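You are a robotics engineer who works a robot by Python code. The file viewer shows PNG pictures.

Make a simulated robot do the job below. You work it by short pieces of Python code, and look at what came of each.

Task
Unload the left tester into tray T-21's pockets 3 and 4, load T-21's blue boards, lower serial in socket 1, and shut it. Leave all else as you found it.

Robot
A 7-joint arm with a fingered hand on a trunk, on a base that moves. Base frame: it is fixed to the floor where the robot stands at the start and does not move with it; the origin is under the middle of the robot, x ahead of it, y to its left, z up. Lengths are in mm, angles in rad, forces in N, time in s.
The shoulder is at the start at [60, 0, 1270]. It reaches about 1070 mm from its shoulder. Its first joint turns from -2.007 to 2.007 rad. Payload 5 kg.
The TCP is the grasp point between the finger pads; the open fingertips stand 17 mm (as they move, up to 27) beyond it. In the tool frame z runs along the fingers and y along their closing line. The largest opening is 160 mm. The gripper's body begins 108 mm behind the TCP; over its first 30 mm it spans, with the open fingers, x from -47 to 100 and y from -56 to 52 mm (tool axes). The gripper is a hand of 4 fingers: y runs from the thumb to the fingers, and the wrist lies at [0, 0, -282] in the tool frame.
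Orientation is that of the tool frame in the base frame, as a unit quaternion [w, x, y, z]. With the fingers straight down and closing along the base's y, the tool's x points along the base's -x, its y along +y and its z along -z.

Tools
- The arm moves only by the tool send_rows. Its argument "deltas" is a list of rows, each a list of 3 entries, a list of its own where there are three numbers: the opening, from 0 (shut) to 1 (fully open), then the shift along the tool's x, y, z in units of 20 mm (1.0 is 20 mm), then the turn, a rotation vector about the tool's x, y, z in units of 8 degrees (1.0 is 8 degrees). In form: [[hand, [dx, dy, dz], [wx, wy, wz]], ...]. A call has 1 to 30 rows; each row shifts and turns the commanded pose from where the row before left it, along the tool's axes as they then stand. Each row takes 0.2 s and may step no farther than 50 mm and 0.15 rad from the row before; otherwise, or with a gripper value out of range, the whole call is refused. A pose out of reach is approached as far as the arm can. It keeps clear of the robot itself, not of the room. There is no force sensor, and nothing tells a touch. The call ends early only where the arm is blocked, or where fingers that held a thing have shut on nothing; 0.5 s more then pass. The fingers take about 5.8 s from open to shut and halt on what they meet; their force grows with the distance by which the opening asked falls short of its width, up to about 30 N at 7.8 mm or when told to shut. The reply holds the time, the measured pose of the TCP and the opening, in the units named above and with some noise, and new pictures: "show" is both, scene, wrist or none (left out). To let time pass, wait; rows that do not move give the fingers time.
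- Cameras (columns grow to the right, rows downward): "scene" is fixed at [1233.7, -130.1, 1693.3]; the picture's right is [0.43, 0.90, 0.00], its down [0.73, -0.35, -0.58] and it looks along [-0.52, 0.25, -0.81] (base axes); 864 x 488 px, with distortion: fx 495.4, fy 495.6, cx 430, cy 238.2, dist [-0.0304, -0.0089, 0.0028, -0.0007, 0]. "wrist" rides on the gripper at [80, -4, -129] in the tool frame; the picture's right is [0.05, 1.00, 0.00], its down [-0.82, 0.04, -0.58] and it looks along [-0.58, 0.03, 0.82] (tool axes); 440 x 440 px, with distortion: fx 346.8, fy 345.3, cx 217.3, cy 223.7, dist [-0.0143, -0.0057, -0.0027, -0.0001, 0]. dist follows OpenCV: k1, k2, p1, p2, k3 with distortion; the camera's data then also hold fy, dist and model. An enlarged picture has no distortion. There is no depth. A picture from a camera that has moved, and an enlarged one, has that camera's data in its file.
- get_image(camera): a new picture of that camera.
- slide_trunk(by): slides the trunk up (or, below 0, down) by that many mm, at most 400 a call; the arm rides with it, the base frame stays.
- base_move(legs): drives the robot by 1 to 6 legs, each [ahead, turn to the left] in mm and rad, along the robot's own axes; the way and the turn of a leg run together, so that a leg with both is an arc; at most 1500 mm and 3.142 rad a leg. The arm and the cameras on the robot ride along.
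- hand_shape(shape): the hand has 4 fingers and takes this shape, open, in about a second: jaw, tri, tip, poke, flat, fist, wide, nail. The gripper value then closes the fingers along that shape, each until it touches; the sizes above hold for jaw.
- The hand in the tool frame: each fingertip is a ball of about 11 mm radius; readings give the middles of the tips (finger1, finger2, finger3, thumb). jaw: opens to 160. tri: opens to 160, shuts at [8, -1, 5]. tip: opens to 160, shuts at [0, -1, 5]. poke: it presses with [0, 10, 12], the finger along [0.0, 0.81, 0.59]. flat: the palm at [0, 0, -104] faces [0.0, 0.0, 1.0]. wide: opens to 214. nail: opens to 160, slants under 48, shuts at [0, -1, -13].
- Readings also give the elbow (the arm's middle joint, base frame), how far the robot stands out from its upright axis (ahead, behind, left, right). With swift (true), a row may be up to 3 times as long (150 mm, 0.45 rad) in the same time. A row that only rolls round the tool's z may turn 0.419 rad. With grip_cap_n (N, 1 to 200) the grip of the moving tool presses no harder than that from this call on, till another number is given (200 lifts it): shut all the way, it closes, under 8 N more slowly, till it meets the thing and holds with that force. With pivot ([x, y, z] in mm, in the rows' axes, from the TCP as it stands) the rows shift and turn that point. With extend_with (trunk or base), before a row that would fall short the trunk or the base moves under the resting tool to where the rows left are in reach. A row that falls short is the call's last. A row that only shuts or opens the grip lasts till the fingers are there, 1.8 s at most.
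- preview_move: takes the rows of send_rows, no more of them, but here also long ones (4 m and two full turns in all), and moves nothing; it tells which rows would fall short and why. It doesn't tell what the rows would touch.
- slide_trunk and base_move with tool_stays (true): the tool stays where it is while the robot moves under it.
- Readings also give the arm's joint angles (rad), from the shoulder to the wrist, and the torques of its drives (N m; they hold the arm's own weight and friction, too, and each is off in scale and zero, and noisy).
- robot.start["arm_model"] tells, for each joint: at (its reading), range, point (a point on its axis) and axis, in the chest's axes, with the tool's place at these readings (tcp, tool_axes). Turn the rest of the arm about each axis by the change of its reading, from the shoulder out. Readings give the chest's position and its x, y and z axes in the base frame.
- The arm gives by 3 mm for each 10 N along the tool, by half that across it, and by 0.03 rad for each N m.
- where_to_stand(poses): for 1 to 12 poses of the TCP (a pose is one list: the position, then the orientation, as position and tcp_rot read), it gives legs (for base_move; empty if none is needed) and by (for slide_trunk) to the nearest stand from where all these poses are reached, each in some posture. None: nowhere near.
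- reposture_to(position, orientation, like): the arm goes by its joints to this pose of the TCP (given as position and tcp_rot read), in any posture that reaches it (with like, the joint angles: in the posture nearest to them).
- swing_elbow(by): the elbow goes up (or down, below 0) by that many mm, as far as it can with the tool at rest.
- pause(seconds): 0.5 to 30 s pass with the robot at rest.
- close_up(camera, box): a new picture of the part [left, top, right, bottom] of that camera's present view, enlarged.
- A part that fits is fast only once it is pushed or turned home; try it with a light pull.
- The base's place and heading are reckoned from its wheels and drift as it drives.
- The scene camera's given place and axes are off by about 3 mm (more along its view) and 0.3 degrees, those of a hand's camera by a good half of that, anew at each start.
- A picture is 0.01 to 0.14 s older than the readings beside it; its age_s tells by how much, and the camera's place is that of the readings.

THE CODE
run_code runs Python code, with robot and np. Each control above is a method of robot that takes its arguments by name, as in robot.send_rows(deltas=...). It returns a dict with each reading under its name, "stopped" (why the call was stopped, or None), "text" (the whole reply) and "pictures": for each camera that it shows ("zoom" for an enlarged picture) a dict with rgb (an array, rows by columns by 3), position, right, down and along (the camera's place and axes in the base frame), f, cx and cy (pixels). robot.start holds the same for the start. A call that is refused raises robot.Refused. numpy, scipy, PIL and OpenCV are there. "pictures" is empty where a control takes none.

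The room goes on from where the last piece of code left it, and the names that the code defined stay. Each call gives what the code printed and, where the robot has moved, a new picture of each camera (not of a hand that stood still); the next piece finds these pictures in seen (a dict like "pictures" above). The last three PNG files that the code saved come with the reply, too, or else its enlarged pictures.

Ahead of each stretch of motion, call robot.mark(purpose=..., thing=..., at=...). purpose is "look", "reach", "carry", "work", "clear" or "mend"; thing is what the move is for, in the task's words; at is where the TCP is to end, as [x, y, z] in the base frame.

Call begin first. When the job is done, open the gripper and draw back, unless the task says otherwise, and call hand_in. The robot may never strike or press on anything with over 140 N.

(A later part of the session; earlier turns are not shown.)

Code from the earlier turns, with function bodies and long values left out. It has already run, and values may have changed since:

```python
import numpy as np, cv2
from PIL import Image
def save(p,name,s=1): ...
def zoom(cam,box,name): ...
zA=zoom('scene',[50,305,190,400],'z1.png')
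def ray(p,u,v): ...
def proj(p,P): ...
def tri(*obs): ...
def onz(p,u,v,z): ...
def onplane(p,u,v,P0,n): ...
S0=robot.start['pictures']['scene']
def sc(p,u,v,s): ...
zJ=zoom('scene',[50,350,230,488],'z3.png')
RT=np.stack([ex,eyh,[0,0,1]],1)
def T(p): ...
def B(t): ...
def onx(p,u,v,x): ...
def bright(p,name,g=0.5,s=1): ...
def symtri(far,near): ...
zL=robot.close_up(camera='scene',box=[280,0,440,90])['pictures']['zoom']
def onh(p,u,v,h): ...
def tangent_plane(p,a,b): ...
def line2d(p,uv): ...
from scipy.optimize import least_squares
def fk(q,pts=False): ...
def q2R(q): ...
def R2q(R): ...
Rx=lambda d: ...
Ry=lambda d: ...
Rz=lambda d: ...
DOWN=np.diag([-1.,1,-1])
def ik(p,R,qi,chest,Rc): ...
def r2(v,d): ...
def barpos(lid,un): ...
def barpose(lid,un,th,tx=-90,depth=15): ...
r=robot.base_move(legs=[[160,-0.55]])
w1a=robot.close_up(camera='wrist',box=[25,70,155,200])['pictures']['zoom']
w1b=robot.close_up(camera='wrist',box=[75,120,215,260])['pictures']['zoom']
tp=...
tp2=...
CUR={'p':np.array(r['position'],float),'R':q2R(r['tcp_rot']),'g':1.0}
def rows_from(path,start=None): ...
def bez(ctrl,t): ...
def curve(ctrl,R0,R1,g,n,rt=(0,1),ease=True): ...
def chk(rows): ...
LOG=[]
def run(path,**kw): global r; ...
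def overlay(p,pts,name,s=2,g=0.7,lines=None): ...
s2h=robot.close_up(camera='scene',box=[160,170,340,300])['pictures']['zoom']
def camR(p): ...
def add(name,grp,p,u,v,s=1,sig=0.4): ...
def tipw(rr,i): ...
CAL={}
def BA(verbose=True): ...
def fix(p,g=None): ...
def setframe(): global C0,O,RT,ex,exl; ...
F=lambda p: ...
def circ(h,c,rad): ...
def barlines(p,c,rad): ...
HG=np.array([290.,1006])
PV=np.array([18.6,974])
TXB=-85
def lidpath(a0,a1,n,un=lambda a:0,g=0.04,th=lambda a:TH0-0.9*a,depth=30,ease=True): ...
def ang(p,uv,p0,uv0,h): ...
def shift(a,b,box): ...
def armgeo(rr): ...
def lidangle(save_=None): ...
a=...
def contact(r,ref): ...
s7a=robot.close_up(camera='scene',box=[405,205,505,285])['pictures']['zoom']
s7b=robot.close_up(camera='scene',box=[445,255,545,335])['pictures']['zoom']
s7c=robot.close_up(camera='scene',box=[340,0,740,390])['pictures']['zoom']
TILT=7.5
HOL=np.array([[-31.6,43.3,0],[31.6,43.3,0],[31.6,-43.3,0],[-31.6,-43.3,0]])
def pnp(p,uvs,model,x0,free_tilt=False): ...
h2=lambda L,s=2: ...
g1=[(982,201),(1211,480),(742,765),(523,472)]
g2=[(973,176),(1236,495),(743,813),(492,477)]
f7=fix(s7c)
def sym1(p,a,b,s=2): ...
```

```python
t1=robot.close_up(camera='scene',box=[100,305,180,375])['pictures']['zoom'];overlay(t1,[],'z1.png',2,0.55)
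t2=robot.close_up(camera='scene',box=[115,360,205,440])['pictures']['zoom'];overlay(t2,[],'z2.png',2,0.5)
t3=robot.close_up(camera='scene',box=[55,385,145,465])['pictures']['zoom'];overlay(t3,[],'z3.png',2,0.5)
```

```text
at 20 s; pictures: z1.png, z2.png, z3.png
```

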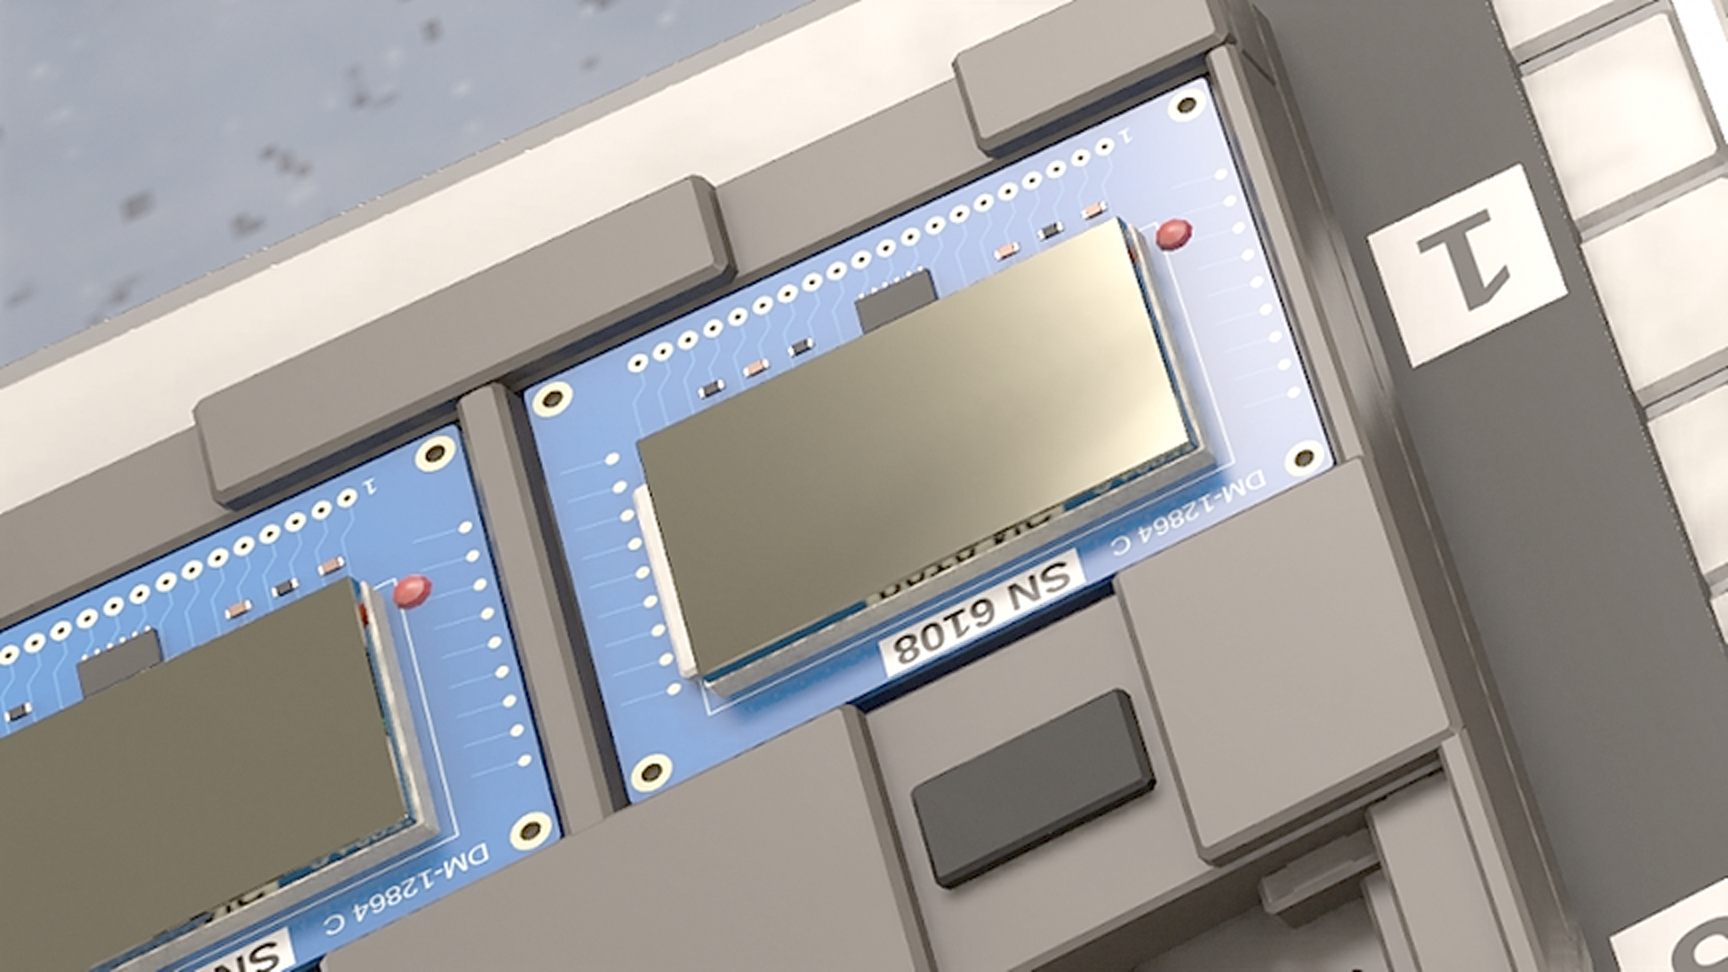

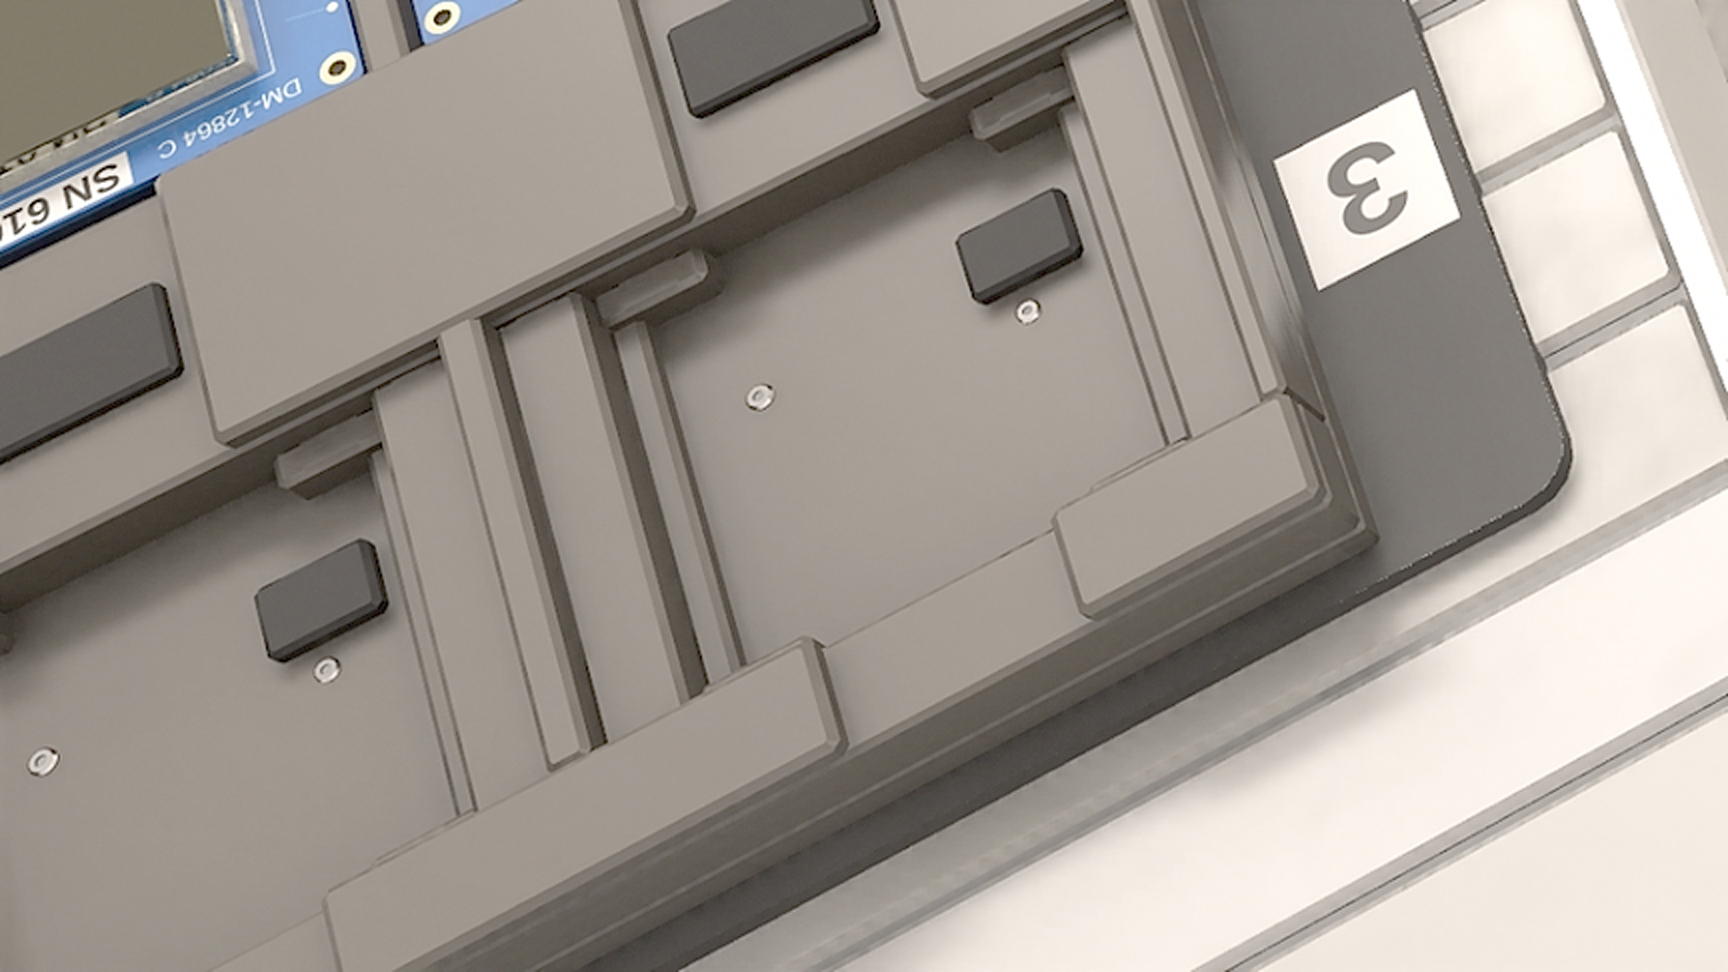

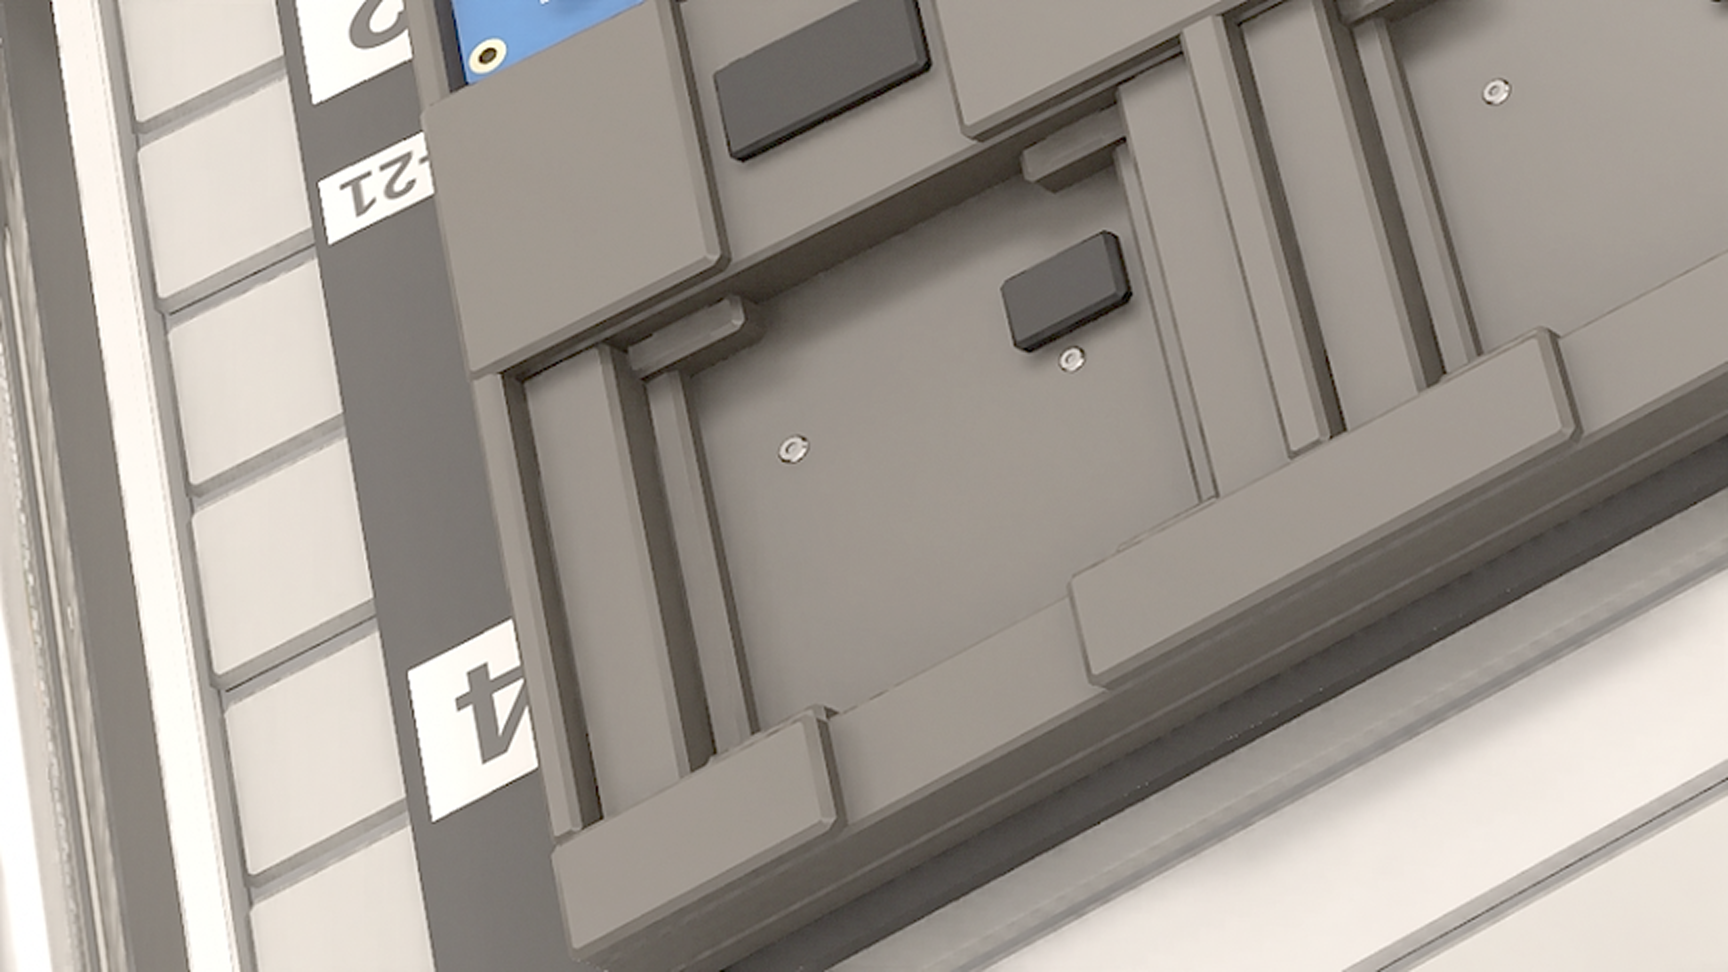

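```python
ref=np.mean([l['joint torques'] for l in LOG[-4:-1]],0)
za=robot.close_up(camera='scene',box=[560,170,680,250])['pictures']['zoom']
run([(*barpose(77.4,0,60,tx=TXB,depth=91),0.04)])
zb=robot.close_up(camera='scene',box=[560,170,680,250])['pictures']['zoom']
print(shift(za,zb,(400,230,560,350)));contact(r,ref);save(zb,'z1.png')
```

```text
stopped None t 21.1 T [ -81.65  360.61 1326.7 ] err(T) [ 3.35 -8.72  1.81] rot [ 0.49  0.32 -0.54] w 5.4
 tips [[30.1, 14.4, 6.0], [-0.1, 13.5, 6.4], [-30.5, 14.0, 6.1], [-0.9, -16.4, 5.1]] 
 q [-0.309, 0.597, 0.826, 1.55, 0.442, 1.075, -1.946] 
 tau [-8.32, -20.23, 14.88, -9.06, 3.05, 0.5, -0.08] elbow [441.2, -104.6, 1575.1] chest [152.7, -44.3, 1270.7]
(0, 0, 1.0)
[-8.14 -0.41  6.02  0.73  1.08 -0.12 -0.08]
fore 0.2 [-349.03  -31.33 1553.66] F(T) [ -3.56 -29.86   3.59] 30 res [-0.93 -0.56 -3.35  0.   -1.08  0.12  0.08]
fore 0.4 [-282.52    5.31 1531.76] F(T) [ -4.83 -24.75   0.38] 25 res [-0.88 -0.54 -2.24  0.   -1.08  0.12  0.08]
fore 0.6 [-216.01   41.95 1509.86] F(T) [ -4.65 -20.98  -0.38] 21 res [-0.73 -0.44 -1.51  0.   -1.08  0.12  0.08]
fore 0.8 [-149.5    78.58 1487.96] F(T) [ -4.31 -18.12  -0.59] 19 res [-0.55 -0.34 -1.01  0.   -1.08  0.12  0.08]
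fore 1 [ -82.99  115.22 1466.06] F(T) [ -3.99 -15.92  -0.62] 16 res [-0.39 -0.24 -0.65  0.   -1.08  0.12  0.08]
hand 0.3 [ -82.59  188.84 1424.25] F(T) [ -2.74 -15.78  -0.28] 16 res [-0.27 -0.16 -0.36 -0.09 -0.53  0.16  0.08]
hand 0.63 [ -82.14  269.82 1378.26] F(T) [ -1.73 -15.36   0.08] 15 res [-0.1   0.06 -0.14 -0.11 -0.    0.32  0.08]
hand 1 [ -81.65  360.61 1326.7 ] F(T) [ -1.18 -14.91   0.58] 15 res [ 0.1   0.43 -0.01 -0.11  0.47  0.5   0.08]
at 21 s; pictures: scene, wrist, z1.png
```

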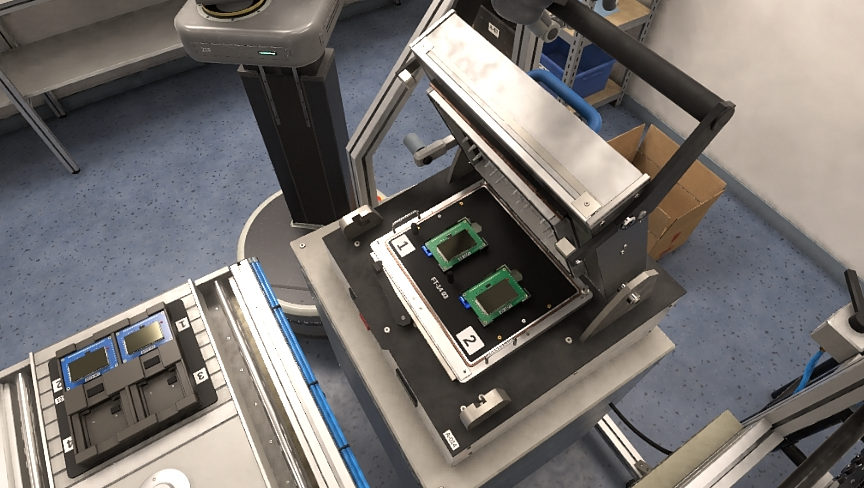

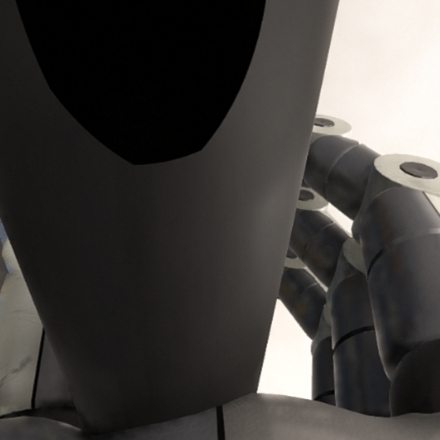

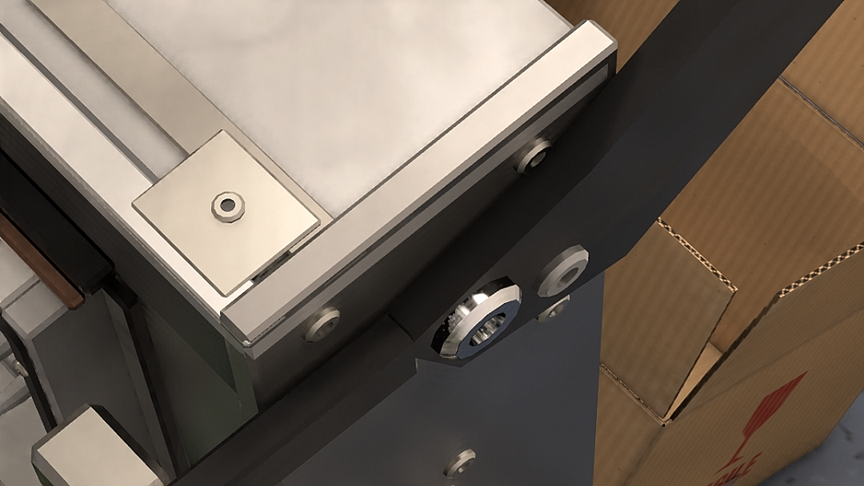

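```python
LID=73.3
zb=robot.close_up(camera='scene',box=[200,160,400,360])['pictures']['zoom']
cx_,cy_,hd=r['robot x, y, heading']
ring=lambda rad,z:[[cx_+rad*np.cos(t),cy_+rad*np.sin(t),z] for t in np.linspace(0,2*np.pi,60)]
overlay(fix(zb),[[cx_+345*np.cos(hd+s),cy_+345*np.sin(hd+s),z] for s in (np.pi/2,-np.pi/2) for z in (0,80,160,250)],'z1.png',2,0.6,[ring(302,250)])
overlay(S0,[[0,s*345,z] for s in (1,-1) for z in (0,80,160,250)],'tmp.png',5,0.7)
Image.open('tmp.png').crop((1050,650,2100,1600)).save('z2.png')
a=Image.fromarray((255*(s2h['rgb']/255.)**0.7).astype(np.uint8)).crop((560,50,760,400)).resize((600,1050),Image.LANCZOS)
b=Image.fromarray((255*(zL['rgb']/255.)**0.7).astype(np.uint8))
im=Image.new('RGB',(1200,1050));im.paste(a,(0,0));im.paste(b.crop((90,300,240,440)).resize((600,560),Image.LANCZOS),(600,0));im.paste(b.crop((670,210,820,335)).resize((600,500),Image.LANCZOS),(600,550));im.save('z3.png')
X=CAL['X']
for k in X:
    if k[0]=='b' or k[:3] in ('scr','tsc'): print(k,T(X[k]))
for k,(a_,b_) in tp.items():
    if k[:2] not in('b1','b2'): Xx,e=tri(sc(fix(w1a),*a_,2.5),(fix(zA),*b_));print(k,T(Xx),e)
for k,(a_,b_) in tp2.items():
    if k[:3]=='far': Xx,e=tri(sc(fix(w1b),*a_,2.5),(fix(zJ),*b_));print(k,T(Xx),e)
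print('base',T([cx_,cy_,0]))
```

```text
b1_a [-275.04 -394.02  825.68]
b1_b [-211.79 -394.16  824.92]
b1_c [-211.72 -480.67  824.46]
b1_d [-275.01 -480.62  824.75]
b2_a [-274.99 -495.64  825.12]
b2_b [-211.69 -495.64  825.1 ]
b2_c [-211.65 -582.17  824.82]
b2_d [-275.   -582.41  824.72]
bcor [-247.2   -58.01  863.76]
scr3a [-133.79 -456.99  811.79]
scr3b [-125.69 -419.42  811.9 ]
scr4a [-133.54 -558.98  811.79]
scr4b [-125.52 -521.16  811.63]
scr_far_back [ 169.51  285.5  1046.14]
scr_far_front [ 169.15    0.05 1008.27]
scr_far_mid [ 169.35  140.38 1027.23]
scr_near_front [-169.15   -0.05 1008.58]
scr_near_mid [-169.46  140.47 1027.21]
tscr [-324.64  -91.12  766.01]
lcd1_a [-257.15 -404.89  832.  ] [0.4, 0.4]
lcd1_b [-218.1  -404.51  831.3 ] [0.1, 0.1]
lcd1_c [-217.65 -469.1   832.1 ] [0.0, 0.0]
lcd1_d [-256.98 -469.35  831.5 ] [0.4, 0.4]
lcd2_a [-257.01 -506.55  831.4 ] [0.1, 0.1]
lcd2_b [-217.5  -506.51  831.  ] [0.1, 0.1]
lcd2_c [-217.45 -571.16  831.2 ] [0.0, 0.0]
lcd2_d [-257.13 -570.87  831.9 ] [0.3, 0.3]
mid_a [-206.08 -454.51  827.2 ] [0.4, 0.4]
mid_b [-159.46 -455.71  827.7 ] [0.4, 0.4]
mid_c [-160.04 -521.6   827.9 ] [0.2, 0.2]
mid_d [-205.05 -521.27  828.2 ] [0.1, 0.1]
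blk1_a [-190.1  -423.39  825.3 ] [0.1, 0.1]
blk1_c [-175.8 -449.4  829. ] [0.1, 0.1]
blk1_d [-189.95 -450.15  827.  ] [0.1, 0.1]
near_a [-297.83 -455.07  827.7 ] [0.6, 0.6]
near_b [-281.77 -454.32  829.8 ] [0.1, 0.1]
far_a [ -84.18 -454.96  827.9 ] [0.2, 0.2]
far_b [ -69.03 -455.22  827.4 ] [0.3, 0.3]
far_d [ -84.5  -521.17  826.6 ] [0.2, 0.2]
far_c [ -67.96 -521.68  827.8 ] [0.0, 0.0]
base [-694.86   28.65    0.  ]
at 21 s; pictures: z1.png, z2.png, z3.png
```

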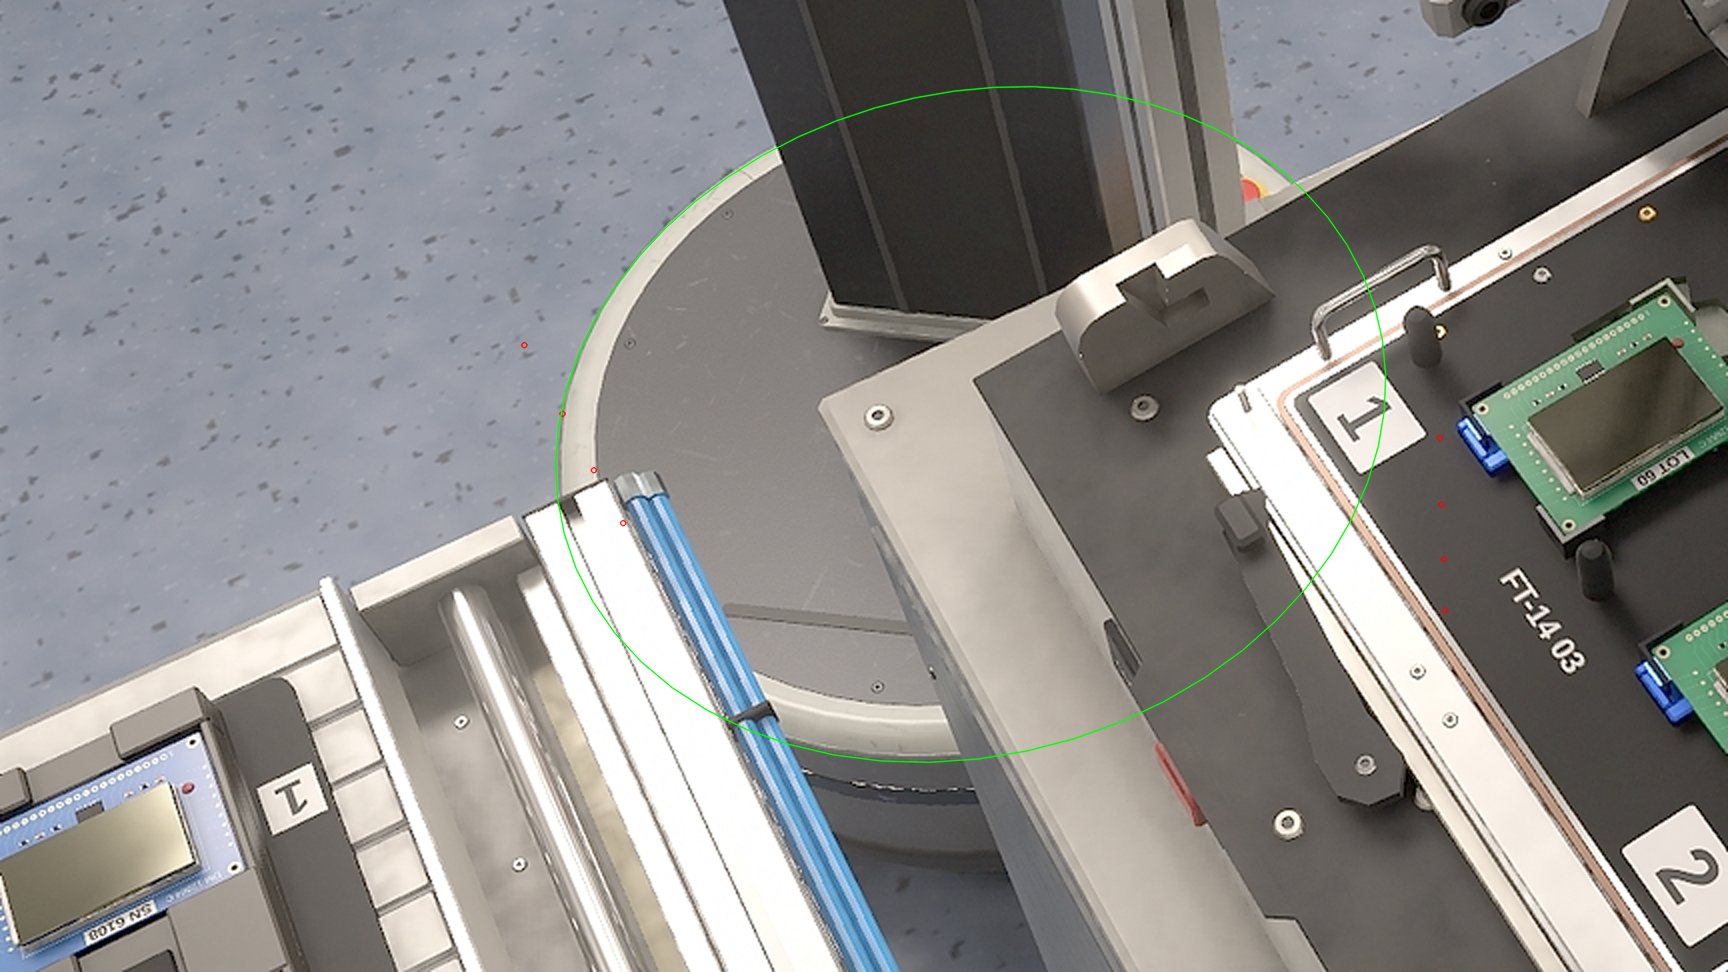

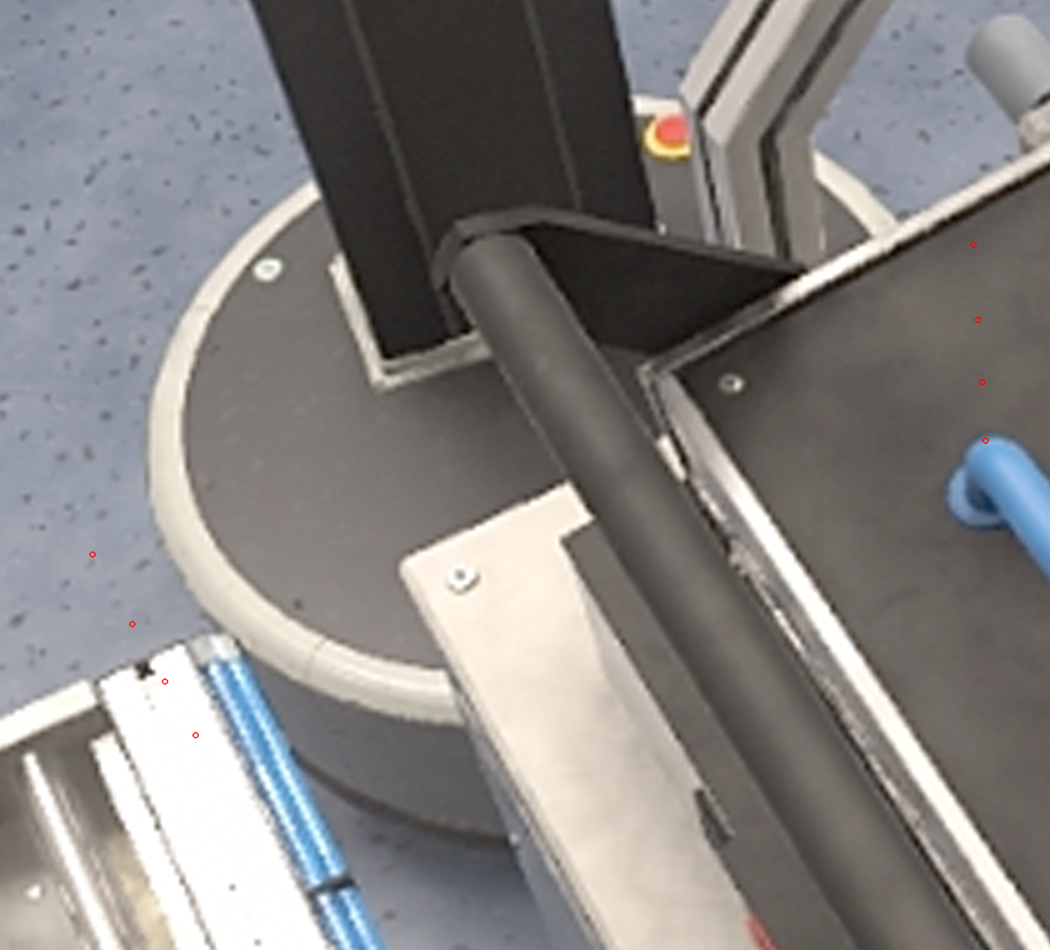

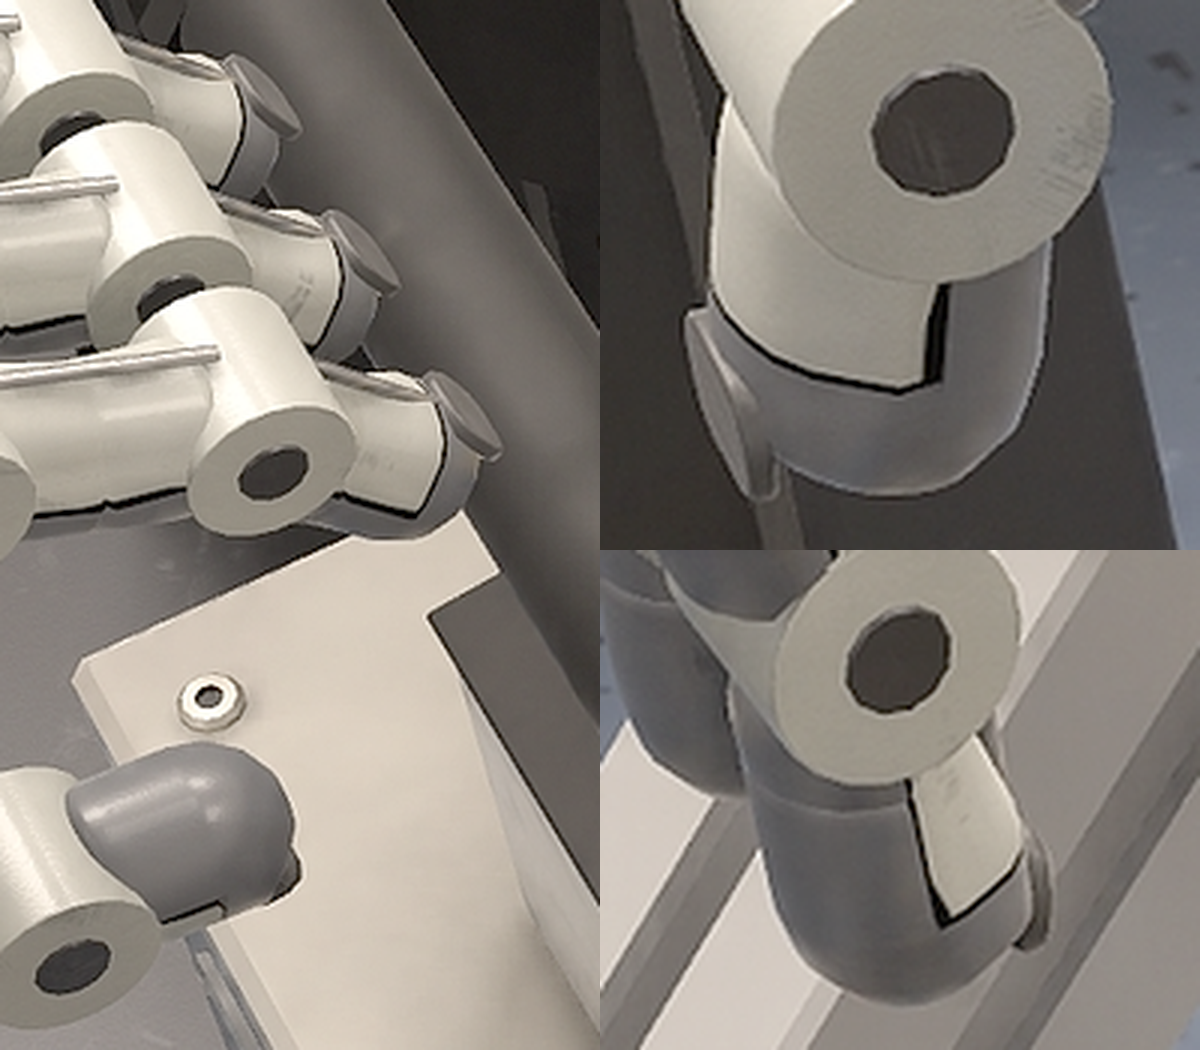

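```python
def barrel(lid,th,depth,lat,tx=None):
    p,R=barpose(lid,0,th,tx=TXB if tx is None else tx,depth=depth);return p+R[:,1]*lat,R
def Rgrip(phi): return RT@Rx(phi)@Rz(-90)@DOWN
G=0.33
seq=[(99,9,60),(91,8,60),(82,7,60),(72,6,60),(62,6,60.5),(52,6,61),(41,5,61.5),(28,5,62),(12,5,63),(-10,4,64),(-36,3,66)]
path=[(*barrel(LID,th,d,l),G) for d,l,th in seq]
pA,RA=path[-1][:2]
PMID=B([-52,0,1100])
path+=curve([pA,B([-85,60,1385]),B([-70,-20,1330]),PMID],RA,Rgrip(42),G,18,rt=(0.2,1),ease=False)
print(chk(rows_from(path)))
for p,R,g in path[::2]: print(T(p),'wrist',T(p-282*R[:,2]),'thumbPIP',T(p+R@[0,-60,-57]))
print(robot.preview_move(deltas=rows_from(path))['text'])
```

```text
(np.float64(36.93237039988803), np.float64(0.11208590775678218))
[ -85.    354.71 1327.79] wrist [ -85.    110.49 1468.79] thumbPIP [ -85.    275.34 1304.33]
[ -85.    338.98 1334.56] wrist [ -85.     94.76 1475.56] thumbPIP [ -85.    259.62 1311.1 ]
[ -85.    321.39 1344.19] wrist [ -85.     75.95 1483.05] thumbPIP [ -85.    242.23 1320.03]
[ -85.    302.89 1354.33] wrist [ -85.     55.06 1488.88] thumbPIP [ -85.    224.16 1328.79]
[ -85.    277.43 1368.5 ] wrist [ -85.     26.17 1496.53] thumbPIP [ -85.    199.4  1340.92]
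[ -85.    232.8  1386.88] wrist [ -85.    -24.82 1501.58] thumbPIP [ -85.    156.33 1355.25]
[ -84.46  178.65 1384.12] wrist [ -84.46  -78.97 1498.82] thumbPIP [ -84.46  102.17 1352.49]
[ -82.91  131.43 1376.42] wrist [ -85.43 -125.1  1493.51] thumbPIP [ -86.     54.71 1345.54]
[ -80.44   91.2  1362.78] wrist [ -93.72 -158.64 1492.88] thumbPIP [ -98.49   14.56 1337.3 ]
[ -77.16   58.02 1342.19] wrist [ -97.79 -183.33 1486.57] thumbPIP [-108.83  -16.39 1324.61]
[ -73.17   31.96 1313.66] wrist [ -97.36 -199.54 1472.87] thumbPIP [-116.44  -38.17 1306.07]
[ -68.56   13.07 1276.18] wrist [ -92.35 -207.69 1450.03] thumbPIP [-120.84  -50.96 1280.18]
[ -63.42    1.4  1228.74] wrist [ -82.87 -208.28 1416.31] thumbPIP [-121.67  -54.99 1245.36]
[ -57.87   -2.97 1170.35] wrist [ -69.26 -201.78 1370.03] thumbPIP [-118.73  -50.59 1199.97]
[ -52.   -0. 1100.] wrist [ -52.   -188.69 1309.57] thumbPIP [-112.    -38.14 1142.36]
every row is in reach
fingertips at the last pose, as now bent (base frame): [[808.0, 21.0, 1116.0], [809.0, -1.0, 1096.0], [812.0, -23.0, 1076.0], [780.0, -4.0, 1097.0]]
at 21 s; pictures: scene, wrist
```

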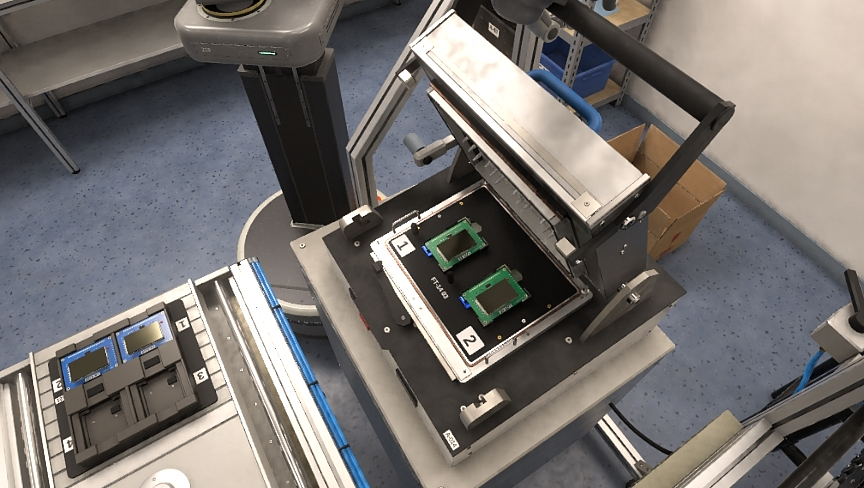

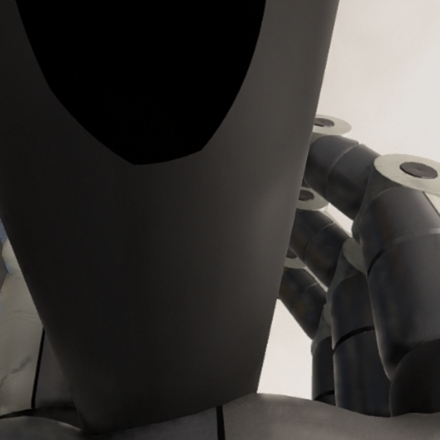

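```python
path=path[:11]
for i in range(1,19):
    t=i/18;t=t+0.12*np.sin(np.pi*t)*t
    path.append((bez([pA,B([-85,70,1375]),B([-70,-10,1300]),PMID],t),RT@Rx(float(bez([66,84,66,42],t)))@Rz(-90*np.clip((t-.2)/.8,0,1))@DOWN,G))
print(chk(rows_from(path)))
for p,R,g in path[10::2]: print(T(p),'wrist',T(p-282*R[:,2]),'thumbPIP',T(p+R@[0,-60,-57]))
pv=robot.preview_move(deltas=rows_from(path))['text'];print(pv)
if 'every row is in reach' in pv:
    robot.mark(purpose='clear',thing='left tester lid bar',at=[float(x) for x in PMID])
    run(path);z=lidangle()
```

```text
(np.float64(27.02848344440857), np.float64(0.1296660716356198))
[ -85.    232.8  1386.88] wrist [ -85.    -24.82 1501.58] thumbPIP [ -85.    156.33 1355.25]
[ -84.42  179.64 1380.13] wrist [ -84.42  -86.75 1472.65] thumbPIP [ -84.42  106.11 1342.15]
[ -82.59  130.23 1366.65] wrist [ -82.59 -139.67 1448.4 ] thumbPIP [ -87.22   58.33 1325.92]
[ -79.5    87.08 1345.04] wrist [ -79.5  -182.23 1428.71] thumbPIP [ -98.94   15.8  1307.74]
[ -75.36   52.31 1314.81] wrist [ -75.36 -212.42 1411.97] thumbPIP [-108.4   -18.45 1287.43]
[ -70.51   26.99 1276.83] wrist [ -70.51 -228.72 1395.74] thumbPIP [-114.67  -41.83 1264.03]
[ -65.41   10.77 1233.42] wrist [ -65.41 -231.47 1377.8 ] thumbPIP [-117.53  -53.41 1237.07]
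[ -60.47    2.21 1187.73] wrist [ -60.47 -223.24 1357.13] thumbPIP [-117.45  -54.65 1206.95]
[ -55.97   -0.74 1142.71] wrist [ -55.97 -207.85 1334.1 ] thumbPIP [-115.33  -48.55 1174.96]
[ -52.   -0. 1100.] wrist [ -52.   -188.69 1309.57] thumbPIP [-112.    -38.14 1142.36]
every row is in reach
fingertips at the last pose, as now bent (base frame): [[808.0, 22.0, 1116.0], [809.0, -1.0, 1096.0], [812.0, -23.0, 1076.0], [780.0, -4.0, 1097.0]]
stopped None t 27.4 T [ -51.92   -0.26 1100.6 ] err(T) [ 0.08 -0.26  0.6 ] rot [ 0.1   0.33 -0.22] w 53.8
 tips [[29.8, 36.8, 5.2], [-0.1, 36.9, 7.3], [-30.0, 37.2, 7.4], [-0.3, -40.2, 4.8]] 
 q [-0.208, 0.77, 0.243, 1.491, 0.185, 1.401, -0.963] 
 tau [-0.74, -26.52, 4.63, -8.75, 1.53, 0.88, -0.03] elbow [486.9, -169.2, 1521.2] chest [152.9, -42.2, 1269.7]
at 27 s; pictures: scene, wrist, z2.png
```

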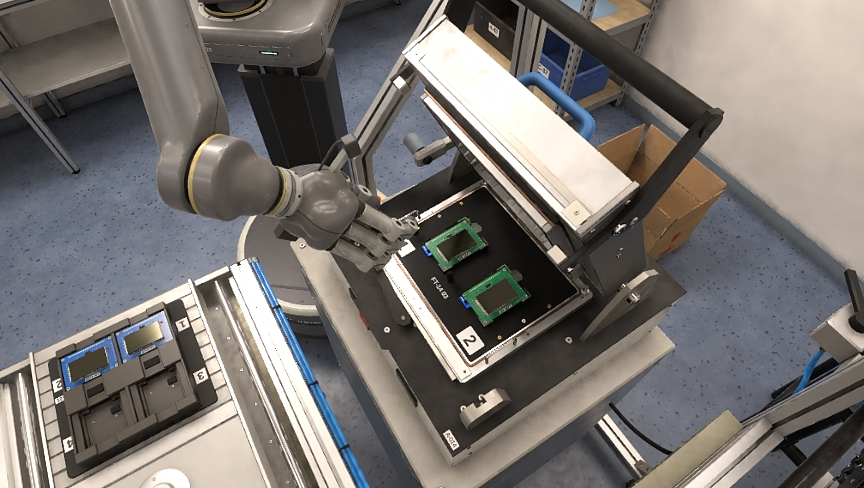

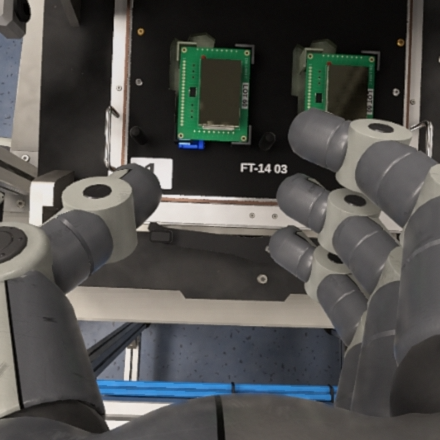

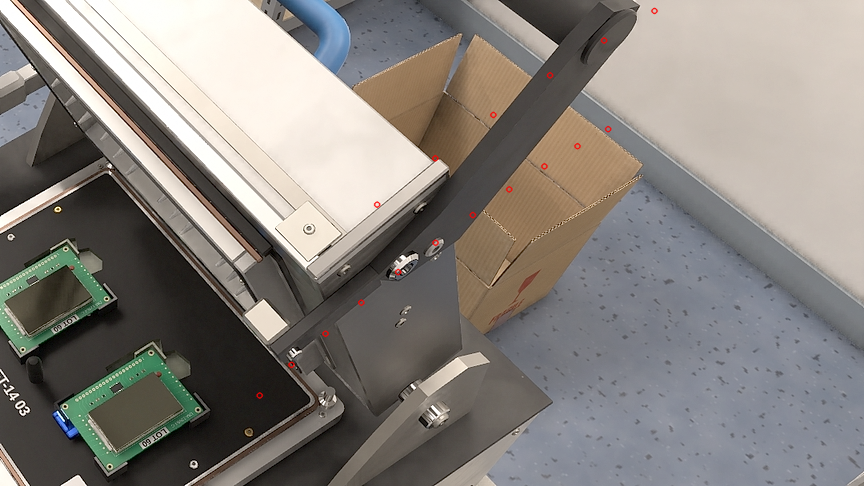

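```python
r8=r
w8a=robot.close_up(camera='wrist',box=[150,30,280,160])['pictures']['zoom'];overlay(w8a,[],'z1.png',2.5,0.6)
w8b=robot.close_up(camera='wrist',box=[285,20,415,150])['pictures']['zoom'];overlay(w8b,[],'z2.png',2.5,0.6)
Image.fromarray((255*(s7c['rgb']/255.)**0.8).astype(np.uint8)).crop((290,100,500,340)).resize((1050,1200),Image.LANCZOS).save('z3.png')
lidref=robot.close_up(camera='scene',box=[560,170,680,250])['pictures']['zoom']
```

```text
at 27 s; pictures: z1.png, z2.png, z3.png
```

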